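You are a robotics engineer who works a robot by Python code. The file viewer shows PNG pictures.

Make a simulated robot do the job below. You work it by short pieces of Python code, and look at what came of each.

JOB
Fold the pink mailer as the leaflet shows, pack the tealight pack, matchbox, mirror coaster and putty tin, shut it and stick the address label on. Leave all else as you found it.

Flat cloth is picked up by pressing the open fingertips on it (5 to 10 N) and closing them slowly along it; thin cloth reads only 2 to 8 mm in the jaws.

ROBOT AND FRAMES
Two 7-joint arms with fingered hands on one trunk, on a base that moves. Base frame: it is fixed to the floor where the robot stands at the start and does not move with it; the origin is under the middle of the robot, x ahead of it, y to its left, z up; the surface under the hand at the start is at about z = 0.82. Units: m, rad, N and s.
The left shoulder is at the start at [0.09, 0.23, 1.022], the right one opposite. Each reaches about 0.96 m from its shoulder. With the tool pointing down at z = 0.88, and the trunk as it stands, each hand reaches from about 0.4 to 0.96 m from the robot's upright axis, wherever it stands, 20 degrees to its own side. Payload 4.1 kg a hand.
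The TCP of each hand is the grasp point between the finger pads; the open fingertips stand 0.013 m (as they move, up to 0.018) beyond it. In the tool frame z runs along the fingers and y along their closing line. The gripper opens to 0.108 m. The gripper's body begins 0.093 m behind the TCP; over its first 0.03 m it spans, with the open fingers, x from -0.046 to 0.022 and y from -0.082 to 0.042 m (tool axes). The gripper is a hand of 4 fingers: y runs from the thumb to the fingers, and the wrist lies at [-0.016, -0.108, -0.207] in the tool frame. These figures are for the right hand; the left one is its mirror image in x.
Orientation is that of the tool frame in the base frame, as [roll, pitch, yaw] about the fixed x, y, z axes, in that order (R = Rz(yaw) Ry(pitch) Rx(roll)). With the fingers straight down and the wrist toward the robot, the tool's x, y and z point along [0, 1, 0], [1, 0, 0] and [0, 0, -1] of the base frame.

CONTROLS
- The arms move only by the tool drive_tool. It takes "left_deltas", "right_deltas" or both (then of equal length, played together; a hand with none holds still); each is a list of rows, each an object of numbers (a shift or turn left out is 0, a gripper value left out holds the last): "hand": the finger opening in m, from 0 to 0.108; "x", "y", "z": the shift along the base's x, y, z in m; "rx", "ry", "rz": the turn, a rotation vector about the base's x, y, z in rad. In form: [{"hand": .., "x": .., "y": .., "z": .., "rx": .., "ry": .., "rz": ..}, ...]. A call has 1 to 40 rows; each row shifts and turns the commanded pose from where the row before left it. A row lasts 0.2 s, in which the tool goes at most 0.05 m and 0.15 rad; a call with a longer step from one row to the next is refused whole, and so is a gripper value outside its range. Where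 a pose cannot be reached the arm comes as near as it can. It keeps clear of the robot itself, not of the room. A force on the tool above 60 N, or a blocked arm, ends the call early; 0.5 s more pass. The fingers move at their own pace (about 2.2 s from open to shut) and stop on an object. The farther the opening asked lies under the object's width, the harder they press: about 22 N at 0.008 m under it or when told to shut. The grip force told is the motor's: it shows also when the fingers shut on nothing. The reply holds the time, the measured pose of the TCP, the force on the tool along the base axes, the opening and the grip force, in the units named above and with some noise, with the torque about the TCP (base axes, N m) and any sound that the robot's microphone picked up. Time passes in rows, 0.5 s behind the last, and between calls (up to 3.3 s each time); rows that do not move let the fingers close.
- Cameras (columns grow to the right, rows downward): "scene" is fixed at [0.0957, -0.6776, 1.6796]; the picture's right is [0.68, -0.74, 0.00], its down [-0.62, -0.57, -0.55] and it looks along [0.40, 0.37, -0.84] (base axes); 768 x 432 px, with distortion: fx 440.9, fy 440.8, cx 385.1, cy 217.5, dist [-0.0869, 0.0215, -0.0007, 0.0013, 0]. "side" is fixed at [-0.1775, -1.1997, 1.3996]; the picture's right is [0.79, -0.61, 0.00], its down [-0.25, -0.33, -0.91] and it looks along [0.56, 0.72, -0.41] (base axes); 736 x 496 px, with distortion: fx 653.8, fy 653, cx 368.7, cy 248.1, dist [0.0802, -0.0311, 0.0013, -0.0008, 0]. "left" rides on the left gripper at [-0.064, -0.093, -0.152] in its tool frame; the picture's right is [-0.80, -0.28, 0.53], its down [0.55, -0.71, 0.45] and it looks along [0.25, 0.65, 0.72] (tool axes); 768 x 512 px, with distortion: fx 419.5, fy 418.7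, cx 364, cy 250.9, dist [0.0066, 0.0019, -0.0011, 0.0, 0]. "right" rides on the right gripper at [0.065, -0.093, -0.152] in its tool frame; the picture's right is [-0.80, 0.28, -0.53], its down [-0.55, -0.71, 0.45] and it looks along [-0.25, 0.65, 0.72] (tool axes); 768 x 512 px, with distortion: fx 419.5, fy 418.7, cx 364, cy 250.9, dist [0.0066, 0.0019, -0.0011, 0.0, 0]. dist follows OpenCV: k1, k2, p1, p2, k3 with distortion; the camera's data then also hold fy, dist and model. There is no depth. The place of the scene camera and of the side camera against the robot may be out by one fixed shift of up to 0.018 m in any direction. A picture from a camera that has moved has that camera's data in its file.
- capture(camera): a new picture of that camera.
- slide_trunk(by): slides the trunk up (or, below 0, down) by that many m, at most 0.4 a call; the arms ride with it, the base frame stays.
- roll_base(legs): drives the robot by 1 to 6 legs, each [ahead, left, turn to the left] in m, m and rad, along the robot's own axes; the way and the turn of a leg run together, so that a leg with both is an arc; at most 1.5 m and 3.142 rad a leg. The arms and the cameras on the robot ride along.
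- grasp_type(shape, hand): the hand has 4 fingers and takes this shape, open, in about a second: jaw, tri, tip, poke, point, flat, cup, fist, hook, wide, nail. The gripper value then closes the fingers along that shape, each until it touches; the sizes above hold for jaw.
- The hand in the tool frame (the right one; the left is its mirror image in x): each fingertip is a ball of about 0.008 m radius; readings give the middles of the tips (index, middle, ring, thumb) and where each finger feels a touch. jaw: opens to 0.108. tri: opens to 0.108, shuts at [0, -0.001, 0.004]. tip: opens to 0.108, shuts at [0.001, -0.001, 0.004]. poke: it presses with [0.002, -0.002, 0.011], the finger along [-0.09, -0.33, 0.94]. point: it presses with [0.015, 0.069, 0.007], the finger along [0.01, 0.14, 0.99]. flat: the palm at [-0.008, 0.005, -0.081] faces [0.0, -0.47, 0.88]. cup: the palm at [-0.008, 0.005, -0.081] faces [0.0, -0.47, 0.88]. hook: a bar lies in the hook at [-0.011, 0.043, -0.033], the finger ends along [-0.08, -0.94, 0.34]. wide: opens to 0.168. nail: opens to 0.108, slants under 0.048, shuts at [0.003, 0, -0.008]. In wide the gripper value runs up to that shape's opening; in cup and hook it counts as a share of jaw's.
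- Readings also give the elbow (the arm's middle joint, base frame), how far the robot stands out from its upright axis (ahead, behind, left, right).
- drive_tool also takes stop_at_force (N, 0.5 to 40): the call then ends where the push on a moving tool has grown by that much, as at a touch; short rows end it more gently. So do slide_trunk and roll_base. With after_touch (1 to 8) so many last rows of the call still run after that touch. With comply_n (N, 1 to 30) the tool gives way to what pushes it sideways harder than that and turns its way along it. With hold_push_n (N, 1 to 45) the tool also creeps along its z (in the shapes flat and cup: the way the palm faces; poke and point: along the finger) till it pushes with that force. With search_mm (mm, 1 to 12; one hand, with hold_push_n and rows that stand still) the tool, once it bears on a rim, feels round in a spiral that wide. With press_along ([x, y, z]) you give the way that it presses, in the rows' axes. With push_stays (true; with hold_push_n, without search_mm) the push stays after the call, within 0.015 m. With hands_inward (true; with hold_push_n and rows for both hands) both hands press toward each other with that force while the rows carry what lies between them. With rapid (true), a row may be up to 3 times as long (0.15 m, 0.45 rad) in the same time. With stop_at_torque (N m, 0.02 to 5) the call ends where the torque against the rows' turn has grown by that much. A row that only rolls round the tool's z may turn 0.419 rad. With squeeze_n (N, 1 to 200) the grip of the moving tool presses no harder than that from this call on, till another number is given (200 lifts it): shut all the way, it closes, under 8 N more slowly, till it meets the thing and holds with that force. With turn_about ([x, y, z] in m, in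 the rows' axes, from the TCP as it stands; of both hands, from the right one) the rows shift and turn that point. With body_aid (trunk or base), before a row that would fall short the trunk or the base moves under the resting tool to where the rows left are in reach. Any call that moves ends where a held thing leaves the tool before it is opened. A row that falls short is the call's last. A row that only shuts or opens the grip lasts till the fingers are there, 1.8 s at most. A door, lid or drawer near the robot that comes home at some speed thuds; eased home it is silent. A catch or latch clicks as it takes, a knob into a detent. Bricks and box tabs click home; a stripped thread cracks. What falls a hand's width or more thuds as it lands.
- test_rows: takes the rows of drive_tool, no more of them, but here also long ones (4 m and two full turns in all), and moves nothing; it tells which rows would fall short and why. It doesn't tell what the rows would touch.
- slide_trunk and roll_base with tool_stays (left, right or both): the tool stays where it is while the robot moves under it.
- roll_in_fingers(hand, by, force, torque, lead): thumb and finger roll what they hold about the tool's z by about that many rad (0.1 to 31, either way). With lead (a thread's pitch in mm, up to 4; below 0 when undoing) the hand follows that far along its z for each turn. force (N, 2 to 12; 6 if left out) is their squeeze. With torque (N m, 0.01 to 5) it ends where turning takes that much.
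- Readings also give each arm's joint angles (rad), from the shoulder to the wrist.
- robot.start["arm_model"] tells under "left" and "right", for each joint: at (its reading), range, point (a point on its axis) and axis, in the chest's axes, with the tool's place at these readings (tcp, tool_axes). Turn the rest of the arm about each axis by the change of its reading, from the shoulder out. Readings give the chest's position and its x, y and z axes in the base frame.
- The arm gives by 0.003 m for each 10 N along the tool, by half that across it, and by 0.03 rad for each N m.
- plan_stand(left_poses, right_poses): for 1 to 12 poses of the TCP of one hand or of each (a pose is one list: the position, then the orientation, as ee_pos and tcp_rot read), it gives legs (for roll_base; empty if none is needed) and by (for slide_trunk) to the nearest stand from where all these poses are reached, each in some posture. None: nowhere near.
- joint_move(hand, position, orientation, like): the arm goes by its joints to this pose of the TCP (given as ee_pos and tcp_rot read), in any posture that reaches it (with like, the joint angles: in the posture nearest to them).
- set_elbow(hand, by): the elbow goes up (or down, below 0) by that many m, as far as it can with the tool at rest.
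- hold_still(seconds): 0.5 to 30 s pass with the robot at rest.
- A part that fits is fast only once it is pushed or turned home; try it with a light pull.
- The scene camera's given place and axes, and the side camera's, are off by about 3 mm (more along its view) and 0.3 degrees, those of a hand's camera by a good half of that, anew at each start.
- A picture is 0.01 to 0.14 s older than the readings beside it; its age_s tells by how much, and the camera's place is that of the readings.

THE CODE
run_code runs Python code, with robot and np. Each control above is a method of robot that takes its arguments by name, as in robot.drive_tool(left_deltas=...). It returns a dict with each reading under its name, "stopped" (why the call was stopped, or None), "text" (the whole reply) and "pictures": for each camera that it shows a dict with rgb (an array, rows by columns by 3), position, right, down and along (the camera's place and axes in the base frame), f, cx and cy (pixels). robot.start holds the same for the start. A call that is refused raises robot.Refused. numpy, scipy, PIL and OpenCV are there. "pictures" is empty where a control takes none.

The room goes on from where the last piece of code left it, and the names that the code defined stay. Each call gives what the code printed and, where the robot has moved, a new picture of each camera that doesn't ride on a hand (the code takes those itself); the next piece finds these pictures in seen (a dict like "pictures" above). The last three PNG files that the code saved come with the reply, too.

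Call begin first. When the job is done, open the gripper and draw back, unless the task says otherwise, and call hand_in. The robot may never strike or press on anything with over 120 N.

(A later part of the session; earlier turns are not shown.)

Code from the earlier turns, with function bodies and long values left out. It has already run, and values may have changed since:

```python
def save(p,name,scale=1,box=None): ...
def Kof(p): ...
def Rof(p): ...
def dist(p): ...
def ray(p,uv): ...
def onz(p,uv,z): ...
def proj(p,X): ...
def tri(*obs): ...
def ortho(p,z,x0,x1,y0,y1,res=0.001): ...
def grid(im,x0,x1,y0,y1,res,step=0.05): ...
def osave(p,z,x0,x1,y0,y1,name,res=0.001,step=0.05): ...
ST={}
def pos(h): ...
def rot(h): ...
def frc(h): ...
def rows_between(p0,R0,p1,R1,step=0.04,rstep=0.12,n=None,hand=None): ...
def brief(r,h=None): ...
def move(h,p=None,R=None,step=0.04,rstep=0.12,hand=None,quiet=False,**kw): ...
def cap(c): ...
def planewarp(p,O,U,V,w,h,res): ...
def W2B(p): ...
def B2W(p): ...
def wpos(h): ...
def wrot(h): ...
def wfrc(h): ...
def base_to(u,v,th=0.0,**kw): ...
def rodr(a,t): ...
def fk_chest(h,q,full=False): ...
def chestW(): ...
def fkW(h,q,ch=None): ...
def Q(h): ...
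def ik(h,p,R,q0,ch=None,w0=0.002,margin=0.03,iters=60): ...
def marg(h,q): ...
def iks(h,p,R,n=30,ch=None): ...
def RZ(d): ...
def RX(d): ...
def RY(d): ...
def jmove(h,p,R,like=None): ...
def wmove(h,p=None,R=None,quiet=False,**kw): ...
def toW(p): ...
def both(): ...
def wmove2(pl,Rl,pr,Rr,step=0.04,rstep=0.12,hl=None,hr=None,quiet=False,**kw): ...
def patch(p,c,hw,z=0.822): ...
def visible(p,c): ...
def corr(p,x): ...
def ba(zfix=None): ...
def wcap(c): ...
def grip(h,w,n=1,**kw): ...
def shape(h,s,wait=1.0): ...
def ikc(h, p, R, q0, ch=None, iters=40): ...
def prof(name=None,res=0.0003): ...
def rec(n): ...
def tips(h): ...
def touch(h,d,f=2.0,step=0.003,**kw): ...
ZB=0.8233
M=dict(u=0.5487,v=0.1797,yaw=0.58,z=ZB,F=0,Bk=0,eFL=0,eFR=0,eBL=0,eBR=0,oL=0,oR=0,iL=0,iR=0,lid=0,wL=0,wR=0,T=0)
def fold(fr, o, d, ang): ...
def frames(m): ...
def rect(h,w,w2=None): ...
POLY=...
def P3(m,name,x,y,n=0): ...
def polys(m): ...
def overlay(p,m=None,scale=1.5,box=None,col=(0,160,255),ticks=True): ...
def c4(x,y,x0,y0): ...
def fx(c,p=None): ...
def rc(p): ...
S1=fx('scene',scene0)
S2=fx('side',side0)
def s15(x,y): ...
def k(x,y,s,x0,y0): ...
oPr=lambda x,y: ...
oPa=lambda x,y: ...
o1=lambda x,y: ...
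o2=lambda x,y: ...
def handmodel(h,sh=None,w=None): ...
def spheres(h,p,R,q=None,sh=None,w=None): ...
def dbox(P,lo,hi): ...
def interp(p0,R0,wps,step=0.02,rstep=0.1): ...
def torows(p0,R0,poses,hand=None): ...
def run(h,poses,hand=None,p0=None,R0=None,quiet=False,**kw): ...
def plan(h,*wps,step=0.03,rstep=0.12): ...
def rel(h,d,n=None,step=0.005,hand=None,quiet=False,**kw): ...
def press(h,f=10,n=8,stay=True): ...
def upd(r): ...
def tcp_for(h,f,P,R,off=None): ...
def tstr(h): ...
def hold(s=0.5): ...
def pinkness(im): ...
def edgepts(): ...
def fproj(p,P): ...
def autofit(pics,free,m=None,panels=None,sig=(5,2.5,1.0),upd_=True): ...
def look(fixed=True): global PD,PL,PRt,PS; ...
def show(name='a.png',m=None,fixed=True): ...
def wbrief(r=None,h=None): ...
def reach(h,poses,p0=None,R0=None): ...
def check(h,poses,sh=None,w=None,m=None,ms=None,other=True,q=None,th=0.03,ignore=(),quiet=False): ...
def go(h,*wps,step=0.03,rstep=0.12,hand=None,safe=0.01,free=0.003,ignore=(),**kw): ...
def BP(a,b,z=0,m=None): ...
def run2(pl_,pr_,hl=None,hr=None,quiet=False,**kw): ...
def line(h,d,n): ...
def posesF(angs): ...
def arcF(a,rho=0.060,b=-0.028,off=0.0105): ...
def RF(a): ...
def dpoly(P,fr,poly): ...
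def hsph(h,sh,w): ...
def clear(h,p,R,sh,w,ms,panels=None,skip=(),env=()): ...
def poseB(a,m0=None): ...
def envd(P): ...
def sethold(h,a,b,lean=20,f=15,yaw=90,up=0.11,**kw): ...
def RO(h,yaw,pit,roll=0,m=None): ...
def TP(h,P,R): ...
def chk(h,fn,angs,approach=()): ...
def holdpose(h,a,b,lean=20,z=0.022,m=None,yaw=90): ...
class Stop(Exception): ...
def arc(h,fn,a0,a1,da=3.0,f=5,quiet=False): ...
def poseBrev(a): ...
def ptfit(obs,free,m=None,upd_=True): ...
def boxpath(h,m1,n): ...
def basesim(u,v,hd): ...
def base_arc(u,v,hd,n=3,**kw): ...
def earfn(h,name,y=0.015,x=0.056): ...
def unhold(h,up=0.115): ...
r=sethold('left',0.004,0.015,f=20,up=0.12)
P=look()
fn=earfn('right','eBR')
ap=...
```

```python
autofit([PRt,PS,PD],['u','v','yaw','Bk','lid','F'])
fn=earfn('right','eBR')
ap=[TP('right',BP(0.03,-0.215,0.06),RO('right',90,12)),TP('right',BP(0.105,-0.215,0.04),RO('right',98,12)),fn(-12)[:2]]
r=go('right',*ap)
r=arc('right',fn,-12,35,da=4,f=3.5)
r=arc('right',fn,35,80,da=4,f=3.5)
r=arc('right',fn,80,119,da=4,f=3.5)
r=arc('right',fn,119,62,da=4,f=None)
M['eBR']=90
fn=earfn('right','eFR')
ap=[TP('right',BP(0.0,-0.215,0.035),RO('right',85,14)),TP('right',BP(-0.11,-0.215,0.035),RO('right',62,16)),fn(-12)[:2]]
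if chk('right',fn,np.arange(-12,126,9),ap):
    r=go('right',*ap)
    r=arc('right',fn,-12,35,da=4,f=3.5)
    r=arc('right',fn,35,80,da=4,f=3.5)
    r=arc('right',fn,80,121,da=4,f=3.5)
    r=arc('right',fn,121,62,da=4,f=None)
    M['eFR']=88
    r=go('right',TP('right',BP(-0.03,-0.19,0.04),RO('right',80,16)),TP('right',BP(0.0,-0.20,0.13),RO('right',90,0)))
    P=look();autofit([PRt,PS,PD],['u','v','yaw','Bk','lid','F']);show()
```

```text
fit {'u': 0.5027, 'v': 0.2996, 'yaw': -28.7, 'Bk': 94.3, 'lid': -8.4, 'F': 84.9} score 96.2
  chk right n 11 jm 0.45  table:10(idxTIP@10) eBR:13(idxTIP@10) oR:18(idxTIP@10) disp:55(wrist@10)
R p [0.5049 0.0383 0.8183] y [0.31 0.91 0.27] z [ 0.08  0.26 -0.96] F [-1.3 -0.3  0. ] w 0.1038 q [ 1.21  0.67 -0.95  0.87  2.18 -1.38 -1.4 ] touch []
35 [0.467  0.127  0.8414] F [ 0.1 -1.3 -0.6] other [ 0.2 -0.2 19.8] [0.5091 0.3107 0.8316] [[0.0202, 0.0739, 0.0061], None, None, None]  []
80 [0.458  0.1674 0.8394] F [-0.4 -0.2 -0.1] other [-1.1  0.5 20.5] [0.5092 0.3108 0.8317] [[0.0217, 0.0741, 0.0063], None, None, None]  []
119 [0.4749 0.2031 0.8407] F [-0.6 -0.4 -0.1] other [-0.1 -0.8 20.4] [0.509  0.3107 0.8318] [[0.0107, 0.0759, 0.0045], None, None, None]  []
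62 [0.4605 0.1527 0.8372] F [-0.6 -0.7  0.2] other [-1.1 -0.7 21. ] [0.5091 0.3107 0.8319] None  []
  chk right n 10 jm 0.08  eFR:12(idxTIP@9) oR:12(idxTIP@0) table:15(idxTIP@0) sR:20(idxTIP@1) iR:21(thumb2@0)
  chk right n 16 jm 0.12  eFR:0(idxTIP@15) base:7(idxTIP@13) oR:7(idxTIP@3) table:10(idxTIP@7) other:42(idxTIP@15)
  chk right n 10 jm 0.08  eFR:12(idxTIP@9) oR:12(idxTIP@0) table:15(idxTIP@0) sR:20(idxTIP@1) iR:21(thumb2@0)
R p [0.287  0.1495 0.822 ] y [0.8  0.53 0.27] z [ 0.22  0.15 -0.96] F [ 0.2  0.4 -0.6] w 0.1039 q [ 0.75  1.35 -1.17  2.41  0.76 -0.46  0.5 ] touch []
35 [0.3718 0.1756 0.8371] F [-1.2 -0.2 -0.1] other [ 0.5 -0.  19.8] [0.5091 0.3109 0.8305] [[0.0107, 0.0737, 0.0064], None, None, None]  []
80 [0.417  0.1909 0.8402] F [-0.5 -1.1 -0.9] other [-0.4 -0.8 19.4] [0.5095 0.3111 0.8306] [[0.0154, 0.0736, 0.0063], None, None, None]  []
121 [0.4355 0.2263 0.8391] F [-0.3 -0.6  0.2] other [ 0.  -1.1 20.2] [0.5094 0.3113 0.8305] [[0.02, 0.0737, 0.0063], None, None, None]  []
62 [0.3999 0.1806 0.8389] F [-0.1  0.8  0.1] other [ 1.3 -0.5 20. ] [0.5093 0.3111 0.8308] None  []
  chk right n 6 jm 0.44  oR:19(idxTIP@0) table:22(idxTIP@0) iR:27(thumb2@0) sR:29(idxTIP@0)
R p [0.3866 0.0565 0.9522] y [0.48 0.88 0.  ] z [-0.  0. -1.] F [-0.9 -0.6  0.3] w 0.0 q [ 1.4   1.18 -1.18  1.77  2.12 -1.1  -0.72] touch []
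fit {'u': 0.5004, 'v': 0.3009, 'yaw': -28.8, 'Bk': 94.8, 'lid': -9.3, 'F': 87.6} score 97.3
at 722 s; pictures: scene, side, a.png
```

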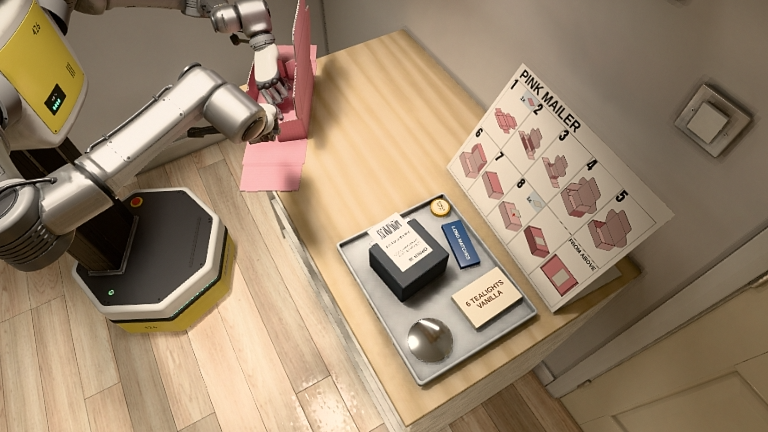

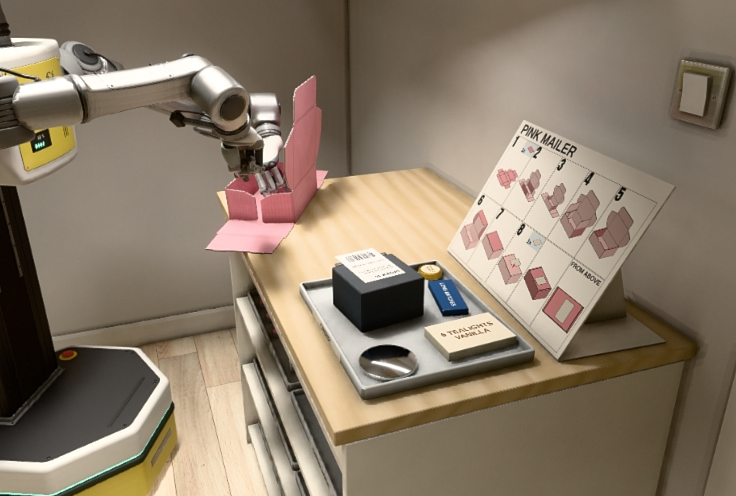

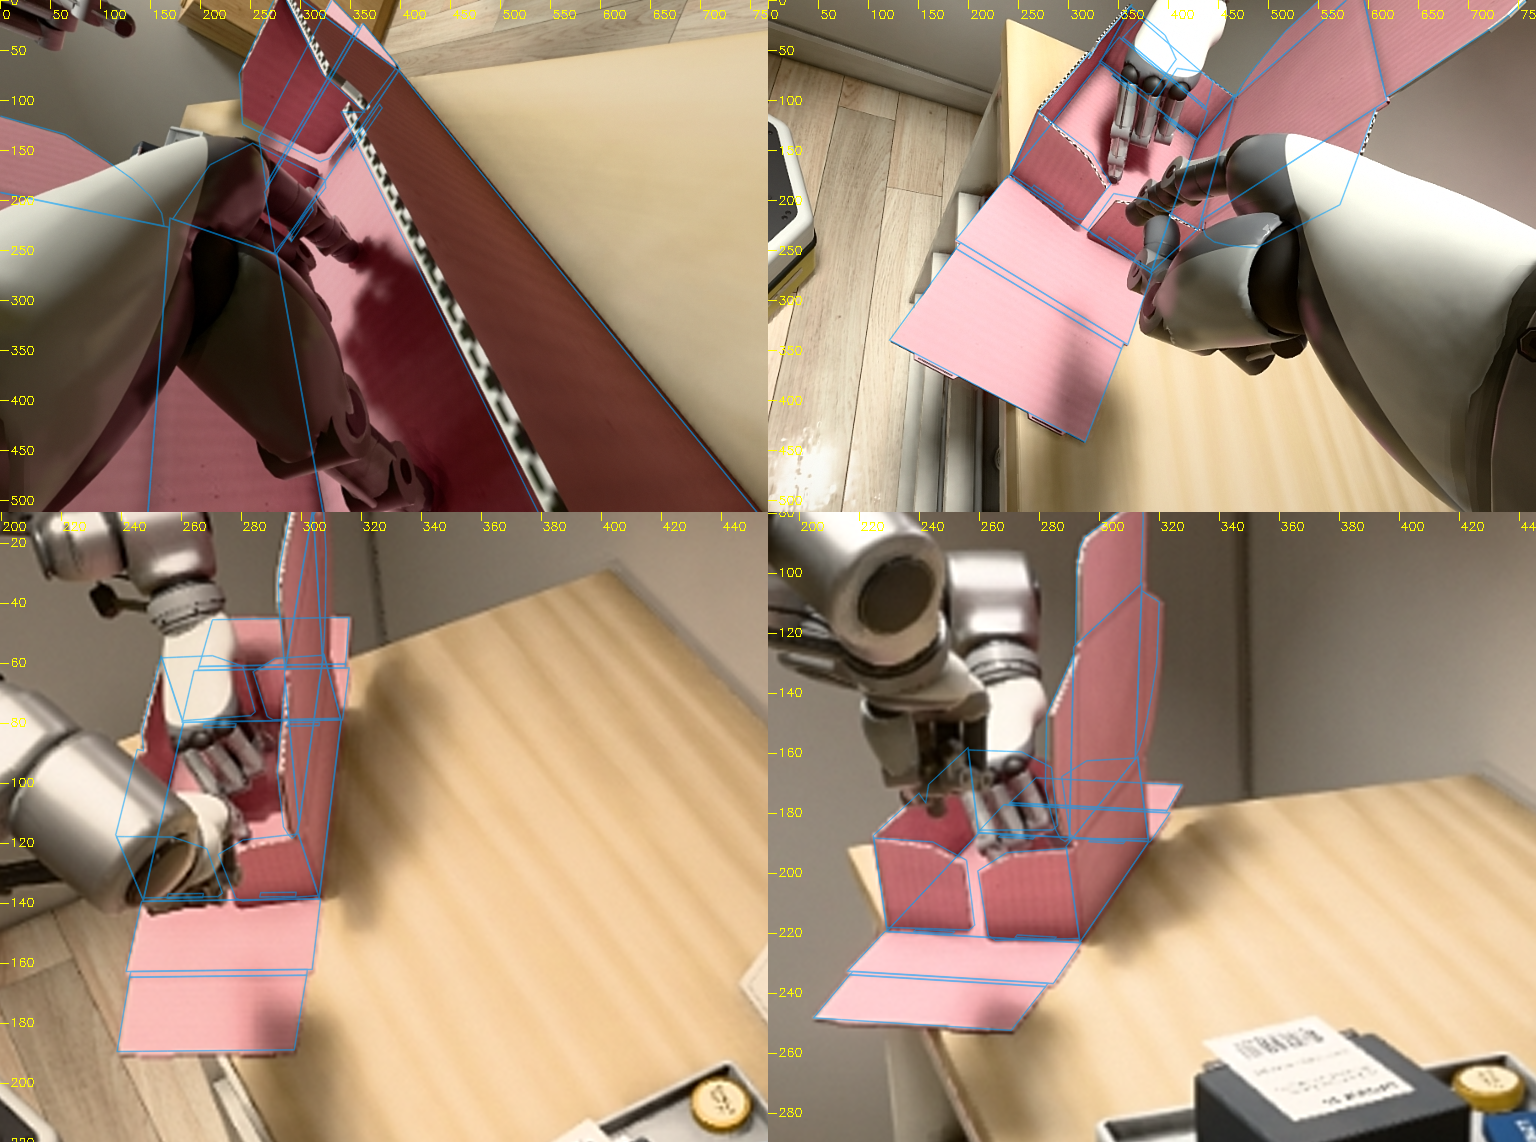

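```python
M.update(eBR=86,eFR=86,eBL=86,eFL=87)
def sidefn(h,a0=-0.04,a1=-0.015,r=0.05):
    n='R' if h=='right' else 'L';m0=dict(M)
    def fn(t):
        o=min(t,90);i=np.interp(t,[0,20,90,120],[0,12,12,42])
        m=dict(m0);m['o'+n]=o;m['i'+n]=i
        a=np.interp(t,[15,50],[a0,a1])
        R=RO(h,90,np.interp(t,[0,30,90,120],[72,68,45,40]))
        return (*TP(h,P3(m,'i'+n,r,a,-0.0115),R),dict(m,**{'o'+n:max(o,m0['o'+n])}))
    return fn
fn=sidefn('right');R0_=RO('right',90,72)
ap=[TP('right',BP(-0.04,-0.33,0.10),R0_),TP('right',BP(-0.04,-0.33,-0.035),R0_),fn(-10)[:2]]
chk('right',fn,np.arange(-10,121,10),ap)
```

```text
chk right n 19 jm 0.00  table:12(ring1@18) iR:24(idxTIP@18)
  chk right n 14 jm 0.11  iR:1(idxTIP@1) table:12(ring1@0)
at 724 s; pictures: scene, side
```

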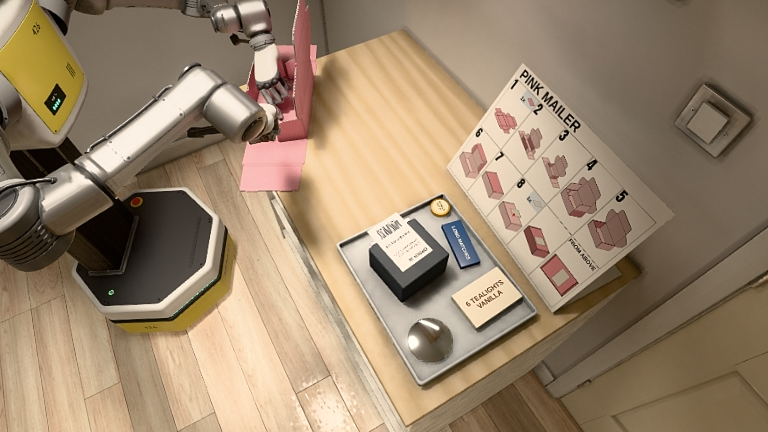

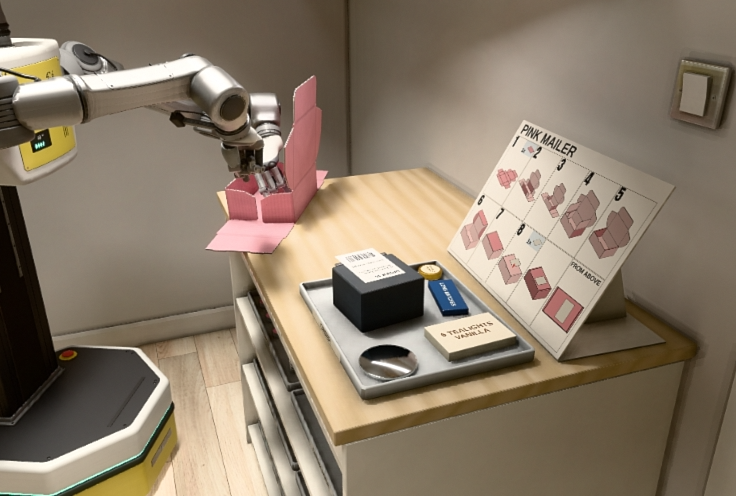

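```python
def sidefn(h,a0=-0.046,a1=-0.015,r=0.05,y0=82):
    n='R' if h=='right' else 'L';m0=dict(M)
    def fn(t):
        o=min(t,90);i=np.interp(t,[0,20,90,120],[0,12,12,42])
        m=dict(m0);m['o'+n]=o;m['i'+n]=i
        a=np.interp(t,[15,50],[a0,a1])
        R=RO(h,np.interp(t,[0,60],[y0,88]),np.interp(t,[0,30,90,120],[72,68,45,40]))
        return (*TP(h,P3(m,'i'+n,r,a,-0.0115),R),dict(m,**{'o'+n:max(o,m0['o'+n])}))
    return fn
fn=sidefn('right');R0_=RO('right',82,72)
ap=[TP('right',BP(-0.046,-0.32,0.08),R0_),TP('right',BP(-0.046,-0.32,-0.035),R0_),fn(-10)[:2]]
if chk('right',fn,np.arange(-10,121,10),ap):
    r=go('right',*ap);print(B2W(ST['right_elbow']))
    r=arc('right',fn,-10,30,da=3,f=4)
    r=arc('right',fn,30,60,da=3,f=4)
    M.update(oR=60,iR=12)
    P=look();autofit([PL,PRt,PS,PD],['oR','iR'],panels=['oR','iR']);show()
```

```text
chk right n 18 jm 0.00  iR:24(idxTIP@17) table:26(ring1@17)
  chk right n 14 jm 0.10  iR:1(idxTIP@1)
  chk right n 18 jm 0.00  iR:24(idxTIP@17) table:26(ring1@17)
R p [0.3413 0.0783 0.7273] y [0.18 0.25 0.95] z [ 0.57  0.76 -0.31] F [1.  0.3 0.4] w 0.0 q [ 0.3   0.5  -0.02  1.22  2.4  -1.45 -1.65] touch []
[-0.0748  0.0391  0.7909]
30 [0.3587 0.1095 0.8905] F [-0.4 -0.2 -0.7] other [ 0.7 -1.1 20.5] [0.5093 0.3109 0.831 ] [[0.0116, 0.0751, 0.0053], None, None, None]  []
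60 [0.3981 0.1427 0.9428] F [-0.8 -0.2 -0.3] other [-0.6 -0.8 20.6] [0.5092 0.3108 0.831 ] [[0.0118, 0.0751, 0.0053], None, None, None]  []
fit {'oR': 55.5, 'iR': 20.2} score 6.3
at 741 s; pictures: scene, side, a.png
```

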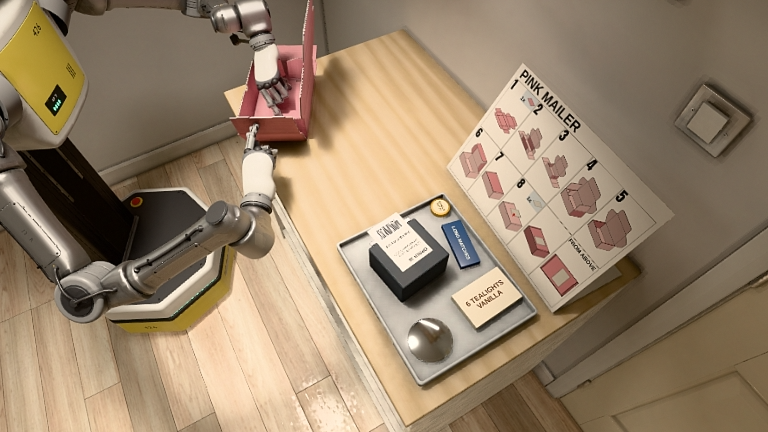

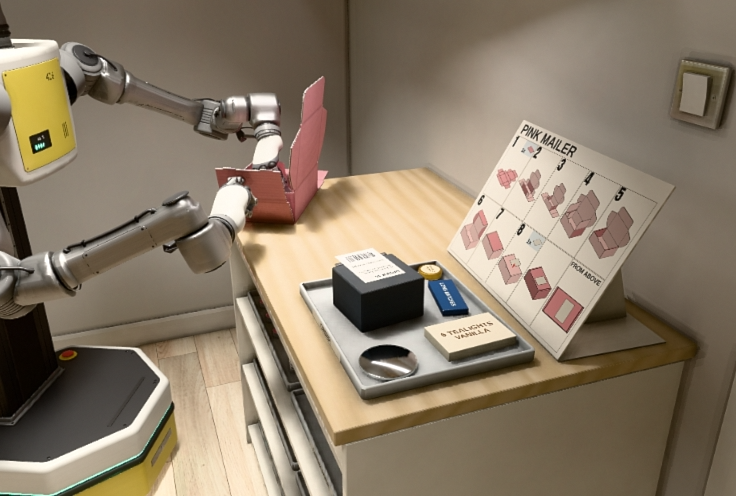

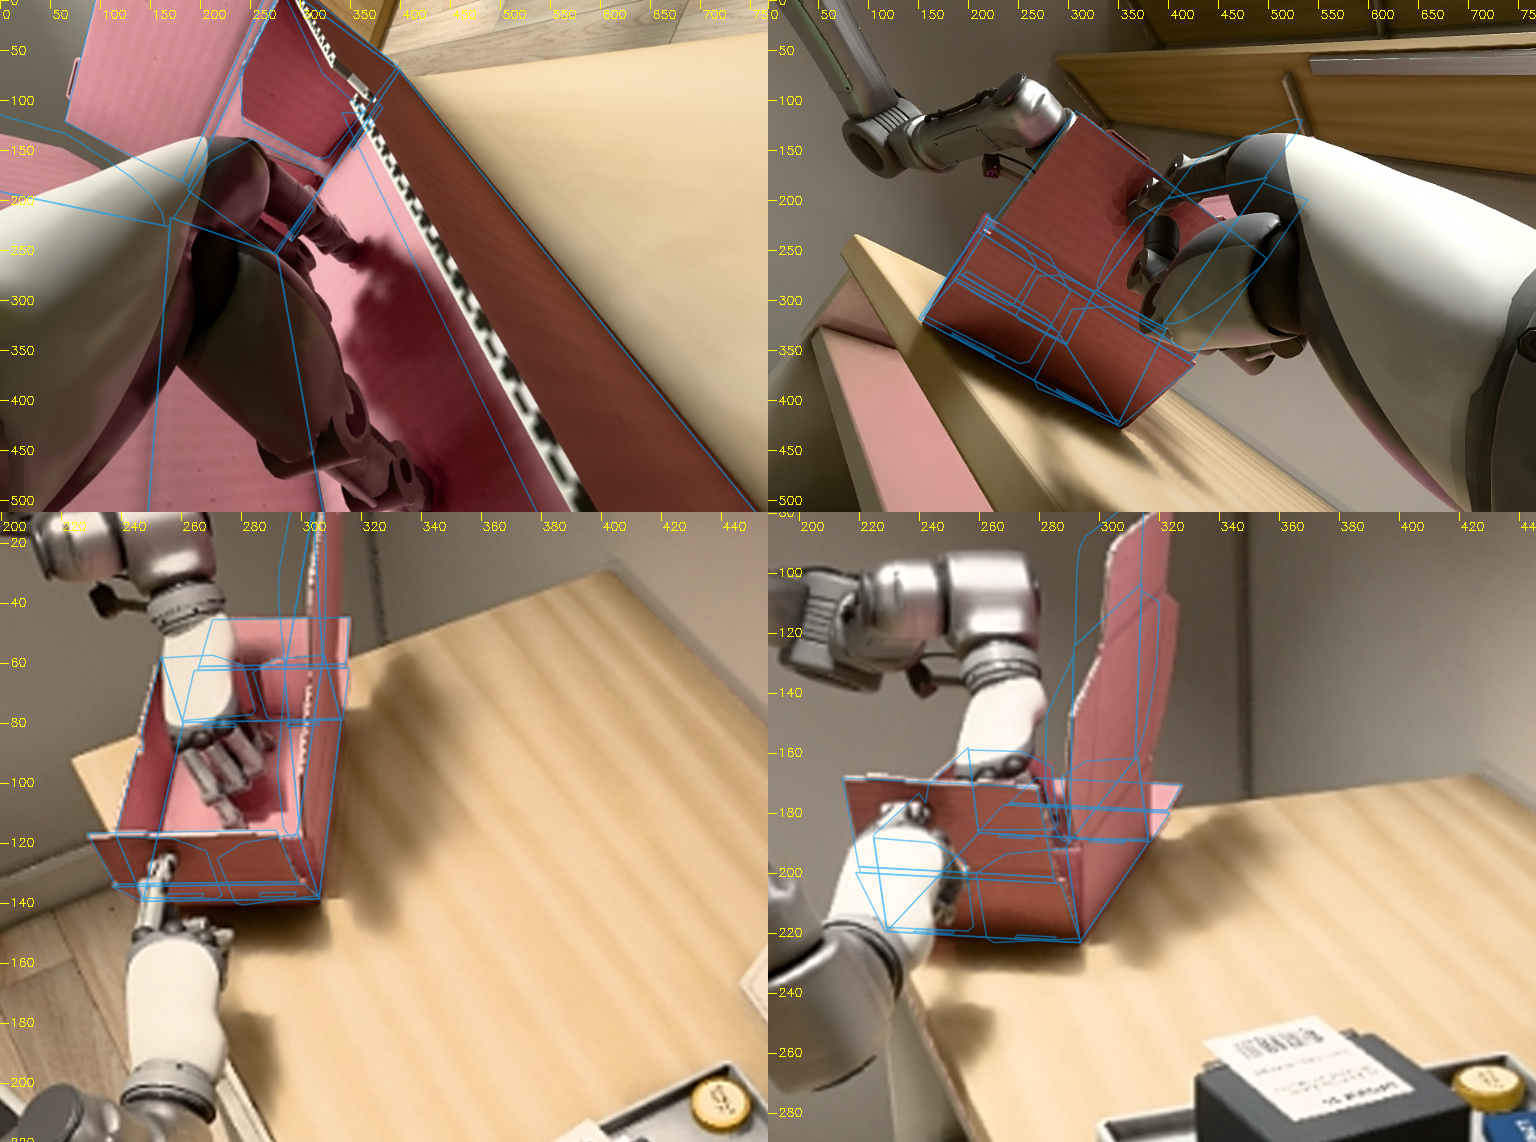

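```python
autofit([PL,PRt,PS,PD],['Bk','lid'],panels=['lid','T','wR','wL']);autofit([PL,PS,PD],['F'],panels=['F'])
r=arc('right',fn,60,85,da=2.5,f=4)
r=arc('right',fn,85,102,da=2.5,f=4)
M.update(oR=86,iR=30)
P=look();autofit([PL,PRt,PS,PD],['oR','iR'],panels=['oR','iR']);autofit([PL,PRt,PS,PD],['Bk','lid'],panels=['lid','T','wR','wL']);show()
```

```text
fit {'Bk': 90.4, 'lid': -9.5} score 13.1
fit {'F': 89.0} score 3.3
85 [0.4258 0.1945 0.9589] F [ 0.5 -1.4 -0.4] other [ 0.  -2.1 20.1] [0.5082 0.3106 0.8313] [[0.0109, 0.0755, 0.005], None, None, None]  []
102 [0.4367 0.2128 0.9597] F [-1.1 -1.4  0.1] other [ 0.5 -1.5 20.5] [0.5082 0.3106 0.8313] [[0.0121, 0.0744, 0.0063], None, None, None]  []
fit {'oR': 85.9, 'iR': 31.3} score 8.5
fit {'Bk': 87.4, 'lid': -4.8} score 28.9
at 749 s; pictures: scene, side, a.png
```

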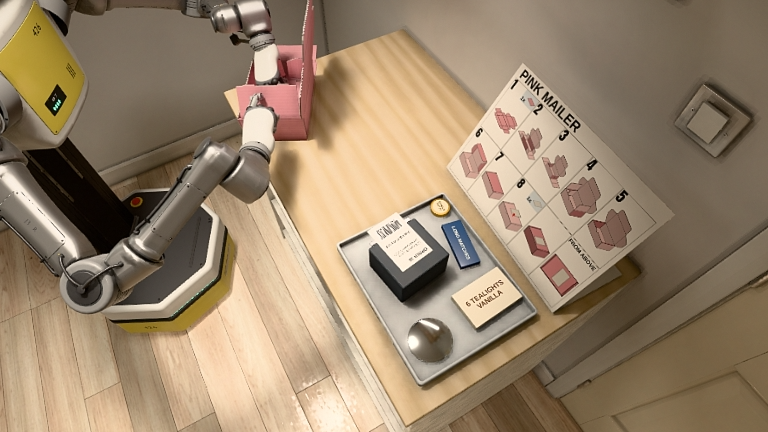

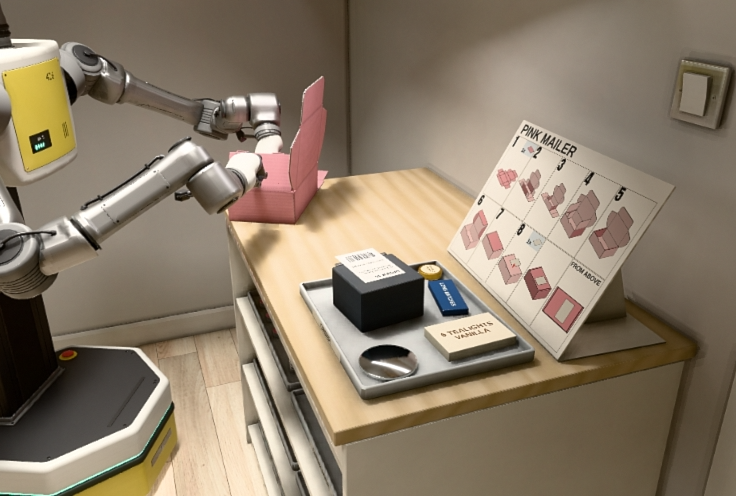

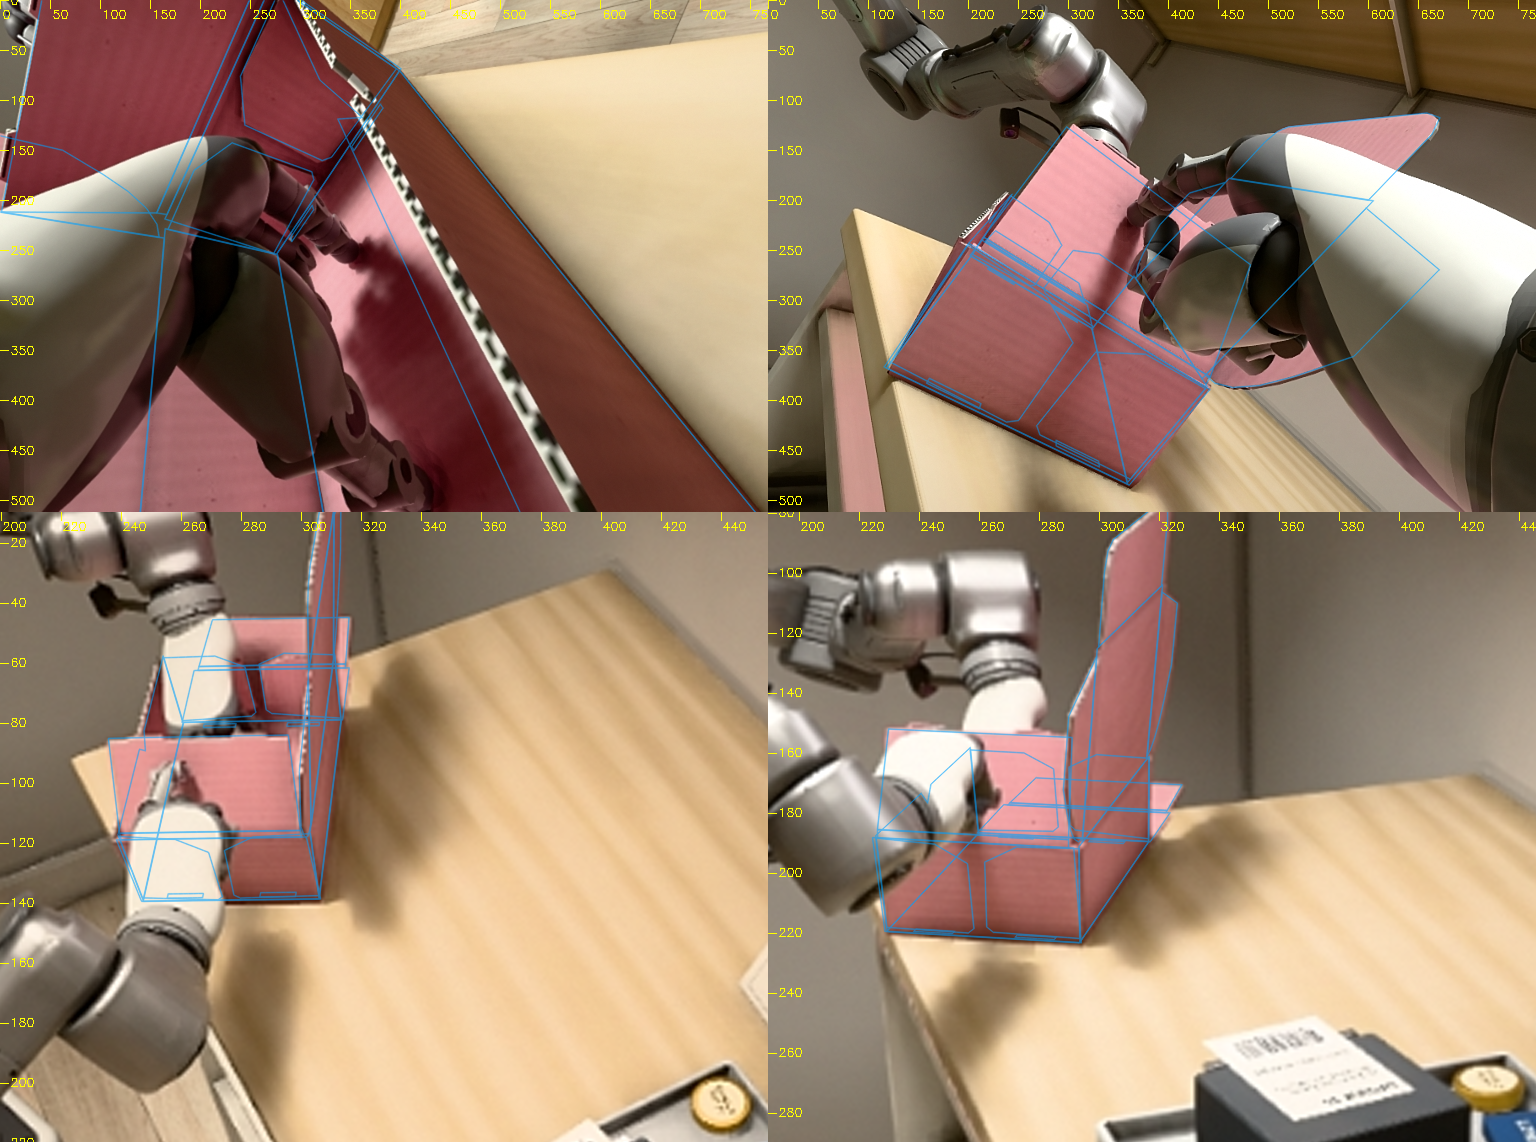

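```python
look();show('a.png')
print(POLY)
print(wpos('left'),wfrc('left'),wpos('right'),wfrc('right'))
```

```text
{'base': [(-0.0767, -0.1172), (0.0767, -0.1172), (0.0767, 0.1172), (-0.0767, 0.1172)], 'F': [(0, -0.116), (0.078, -0.116), (0.078, -0.012), (0.066, 0), (0.078, 0.012), (0.078, 0.116), (0, 0.116)], 'Bk': [(0, -0.116), (0.0777, -0.116), (0.0777, 0.116), (0, 0.116)], 'lid': [(0, -0.107), (0.15, -0.107), (0.15, 0.107), (0, 0.107)], 'T': [(0, -0.103), (0.054, -0.103), (0.068, -0.097), (0.0735, -0.083), (0.0735, 0.083), (0.068, 0.097), (0.054, 0.103), (0, 0.103)], 'eFL': [(0, 0.003), (0.067, 0.003), (0.072, 0.007), (0.072, 0.06), (0.047, 0.074), (0, 0.076)], 'eBL': [(0, 0.003), (0.067, 0.003), (0.072, 0.007), (0.072, 0.06), (0.047, 0.074), (0, 0.076)], 'oL': [(0, -0.078), (0.079, -0.078), (0.079, 0.078), (0, 0.078)], 'sL': [(0, -0.074), (0.0062, -0.074), (0.0062, 0.074), (0, 0.074)], 'iL': [(0, -0.074), (0.0767, -0.0712), (0.0767, 0.0712), (0, 0.074)], 'wL': [(0, 0.003), (0.012, 0.005), (0.026, 0.012), (0.04, 0.024), (0.053, 0.04), (0.07, 0.065), (0.07, 0.119), (0, 0.144)], 'eFR': [(0, 0.003), (0.067, 0.003), (0.072, 0.007), (0.072, 0.06), (0.047, 0.074), (0, 0.076)], 'eBR': [(0, 0.003), (0.067, 0.003), (0.072, 0.007), (0.072, 0.06), (0.047, 0.074), (0, 0.076)], 'oR': [(0, -0.078), (0.079, -0.078), (0.079, 0.078), (0, 0.078)], 'sR': [(0, -0.074), (0.0062, -0.074), (0.0062, 0.074), (0, 0.074)], 'iR': [(0, -0.074), (0.0767, -0.0712), (0.0767, 0.0712), (0, 0.074)], 'wR': [(0, 0.003), (0.012, 0.005), (0.026, 0.012), (0.04, 0.024), (0.053, 0.04), (0.07, 0.065), (0.07, 0.119), (0, 0.144)]}
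[0.5082 0.3106 0.8313] [ 0.488  -1.5237 20.5   ] [0.4243 0.163  0.9137] [-1.1235 -1.4099  0.1   ]
at 751 s; pictures: a.png
```

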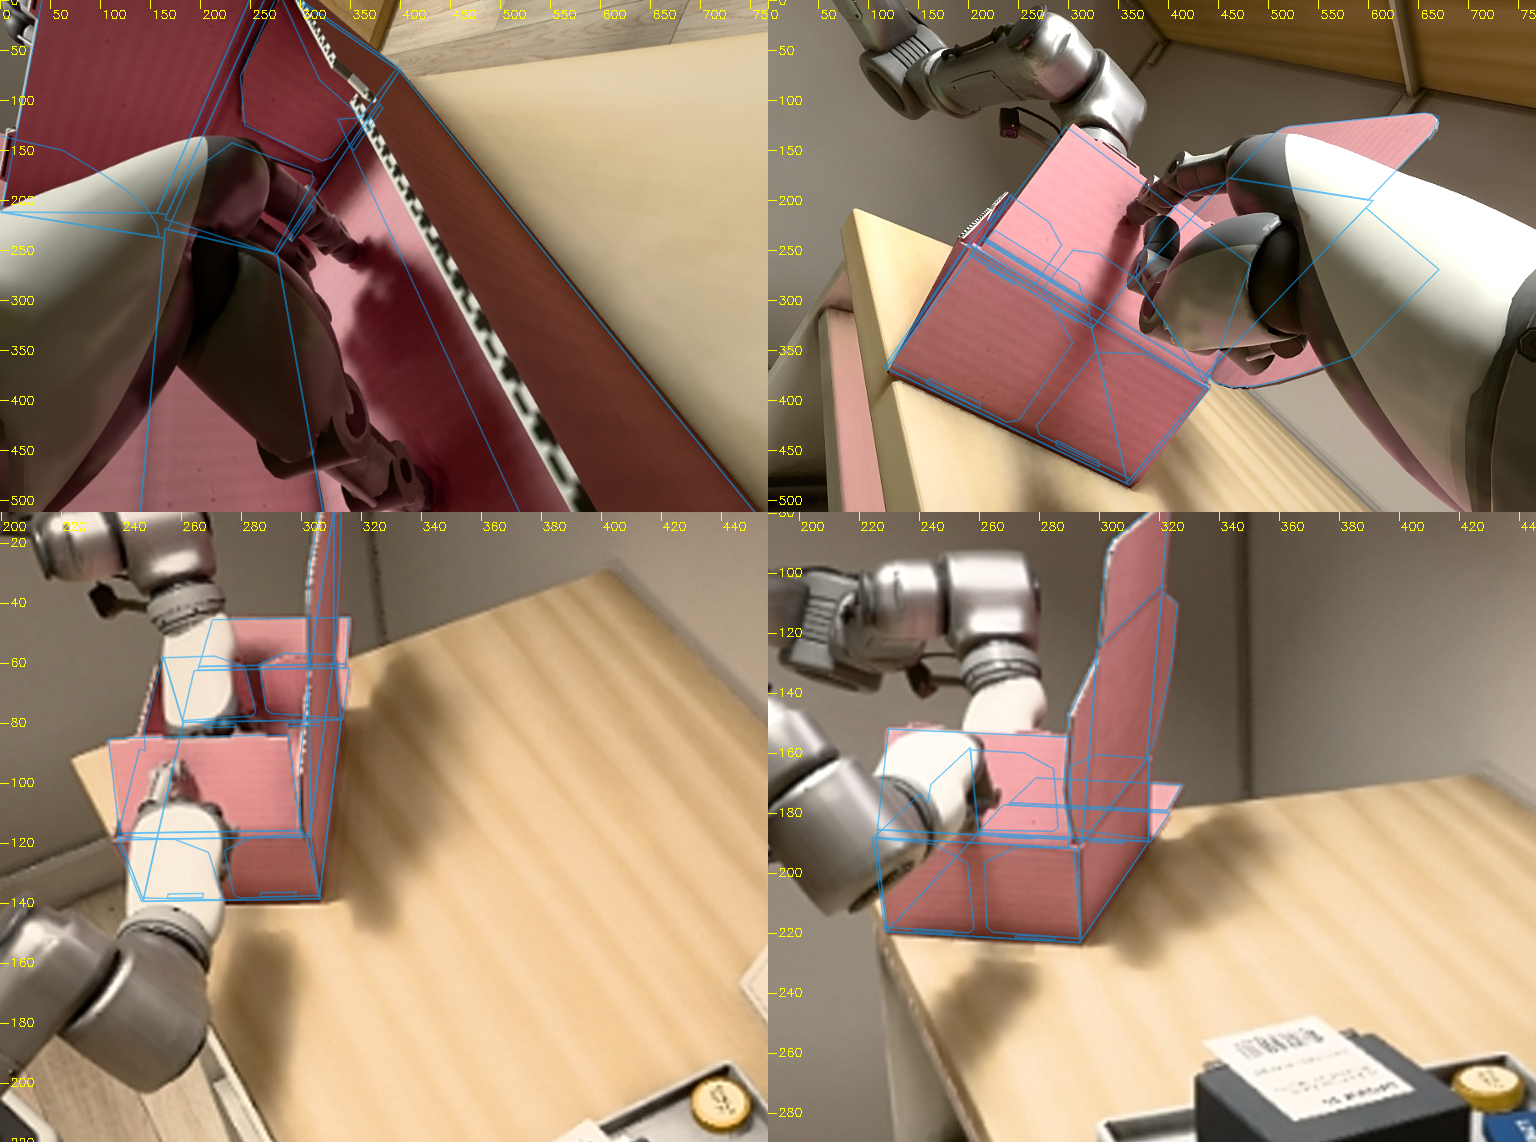

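```python
arc('right',fn,102,112,da=2,f=5)
look(False);autofit([PRt],['oR','iR'],panels=['oR','iR'])
arc('right',fn,112,75,da=3,f=0)
look(False);m_=autofit([PRt],['oR','iR'],m=dict(M,oR=74,iR=12),panels=['oR','iR'])
arc('right',fn,75,50,da=3,f=0)
look();m_=autofit([PRt,PS,PD],['oR','iR'],m=dict(M,oR=60,iR=8),panels=['oR','iR']);show('a.png')
```

```text
112 [0.4374 0.2217 0.9566] F [-0.7 -1.1  0.6] other [-0.  -1.2 21.1] [0.5082 0.3106 0.8313] [[0.0162, 0.0755, 0.0049], None, None, None]  []
fit {'oR': 86.6, 'iR': 33.2} score 3.6
75 [0.4144 0.173  0.9551] F [0.4 0.2 1. ] other [-0.3 -0.8 20. ] [0.5082 0.3106 0.8314] None  []
fit {'oR': 71.0, 'iR': 15.1} score 1.9
50 [0.3902 0.1285 0.9271] F [0.  0.2 0.4] other [ 0.7 -1.1 20.1] [0.511  0.3123 0.8314] None  []
fit {'oR': 94.7, 'iR': 75.7} score 2.9
at 763 s; pictures: scene, side, a.png
```

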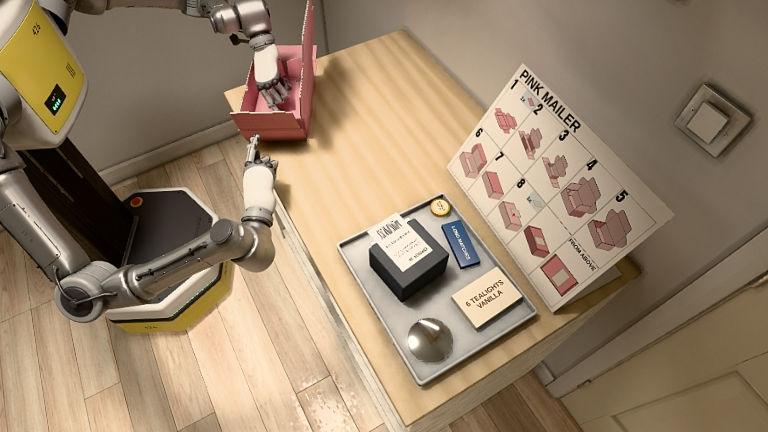

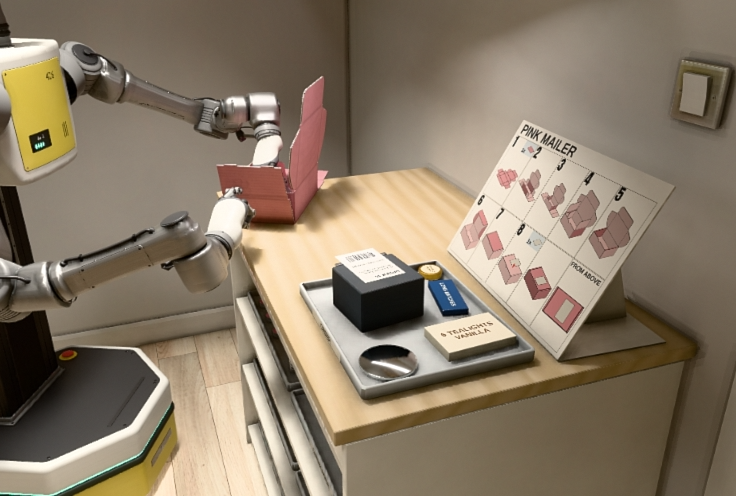

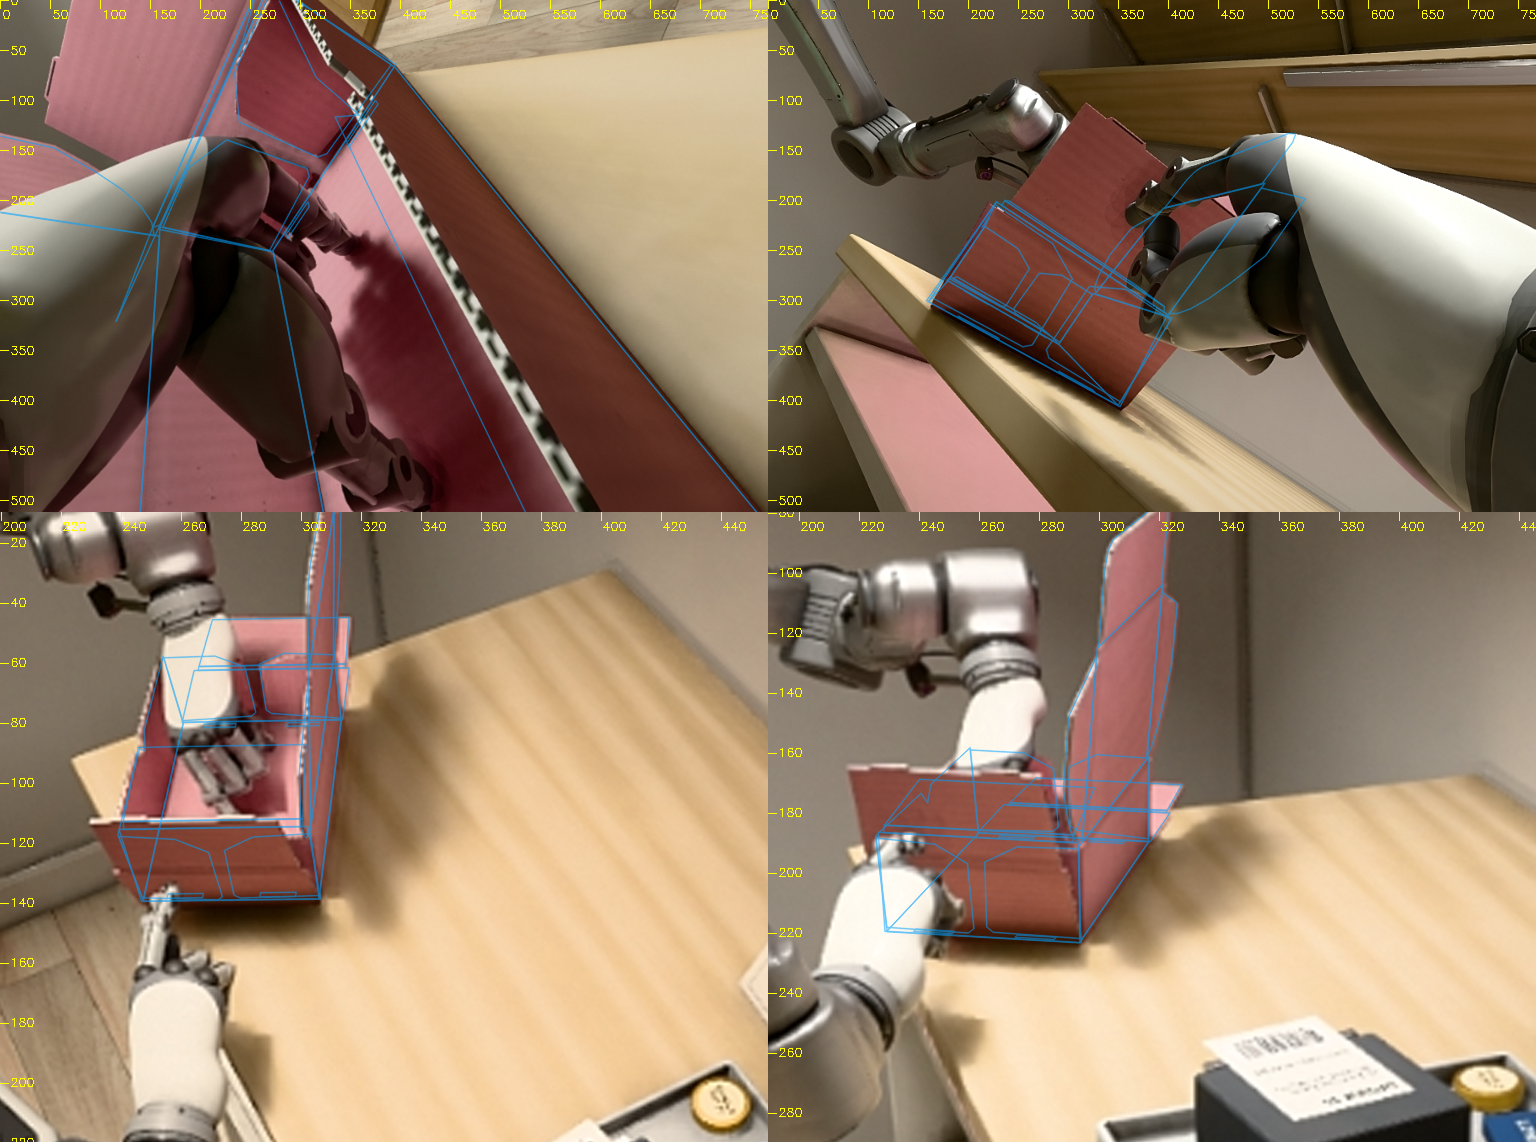

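```python
for o_,i_ in[(68,12),(70,15),(66,10)]:
    autofit([PRt,PS,PD],['oR','iR'],m=dict(M,oR=o_,iR=i_),panels=['oR','iR'],sig=(2.0,1.0))
show('a.png')
print(Q('left'),Q('right'))
```

```text
fit {'oR': 101.4, 'iR': -1.6} score 1.9
fit {'oR': 84.9, 'iR': 11.6} score 1.5
fit {'oR': 64.2, 'iR': 14.2} score 0.9
[ 0.808  0.761 -0.728  2.007  1.223 -1.159 -0.613] [ 0.452  0.691 -0.133  1.566  2.337 -1.204 -1.253]
at 763 s; pictures: a.png
```

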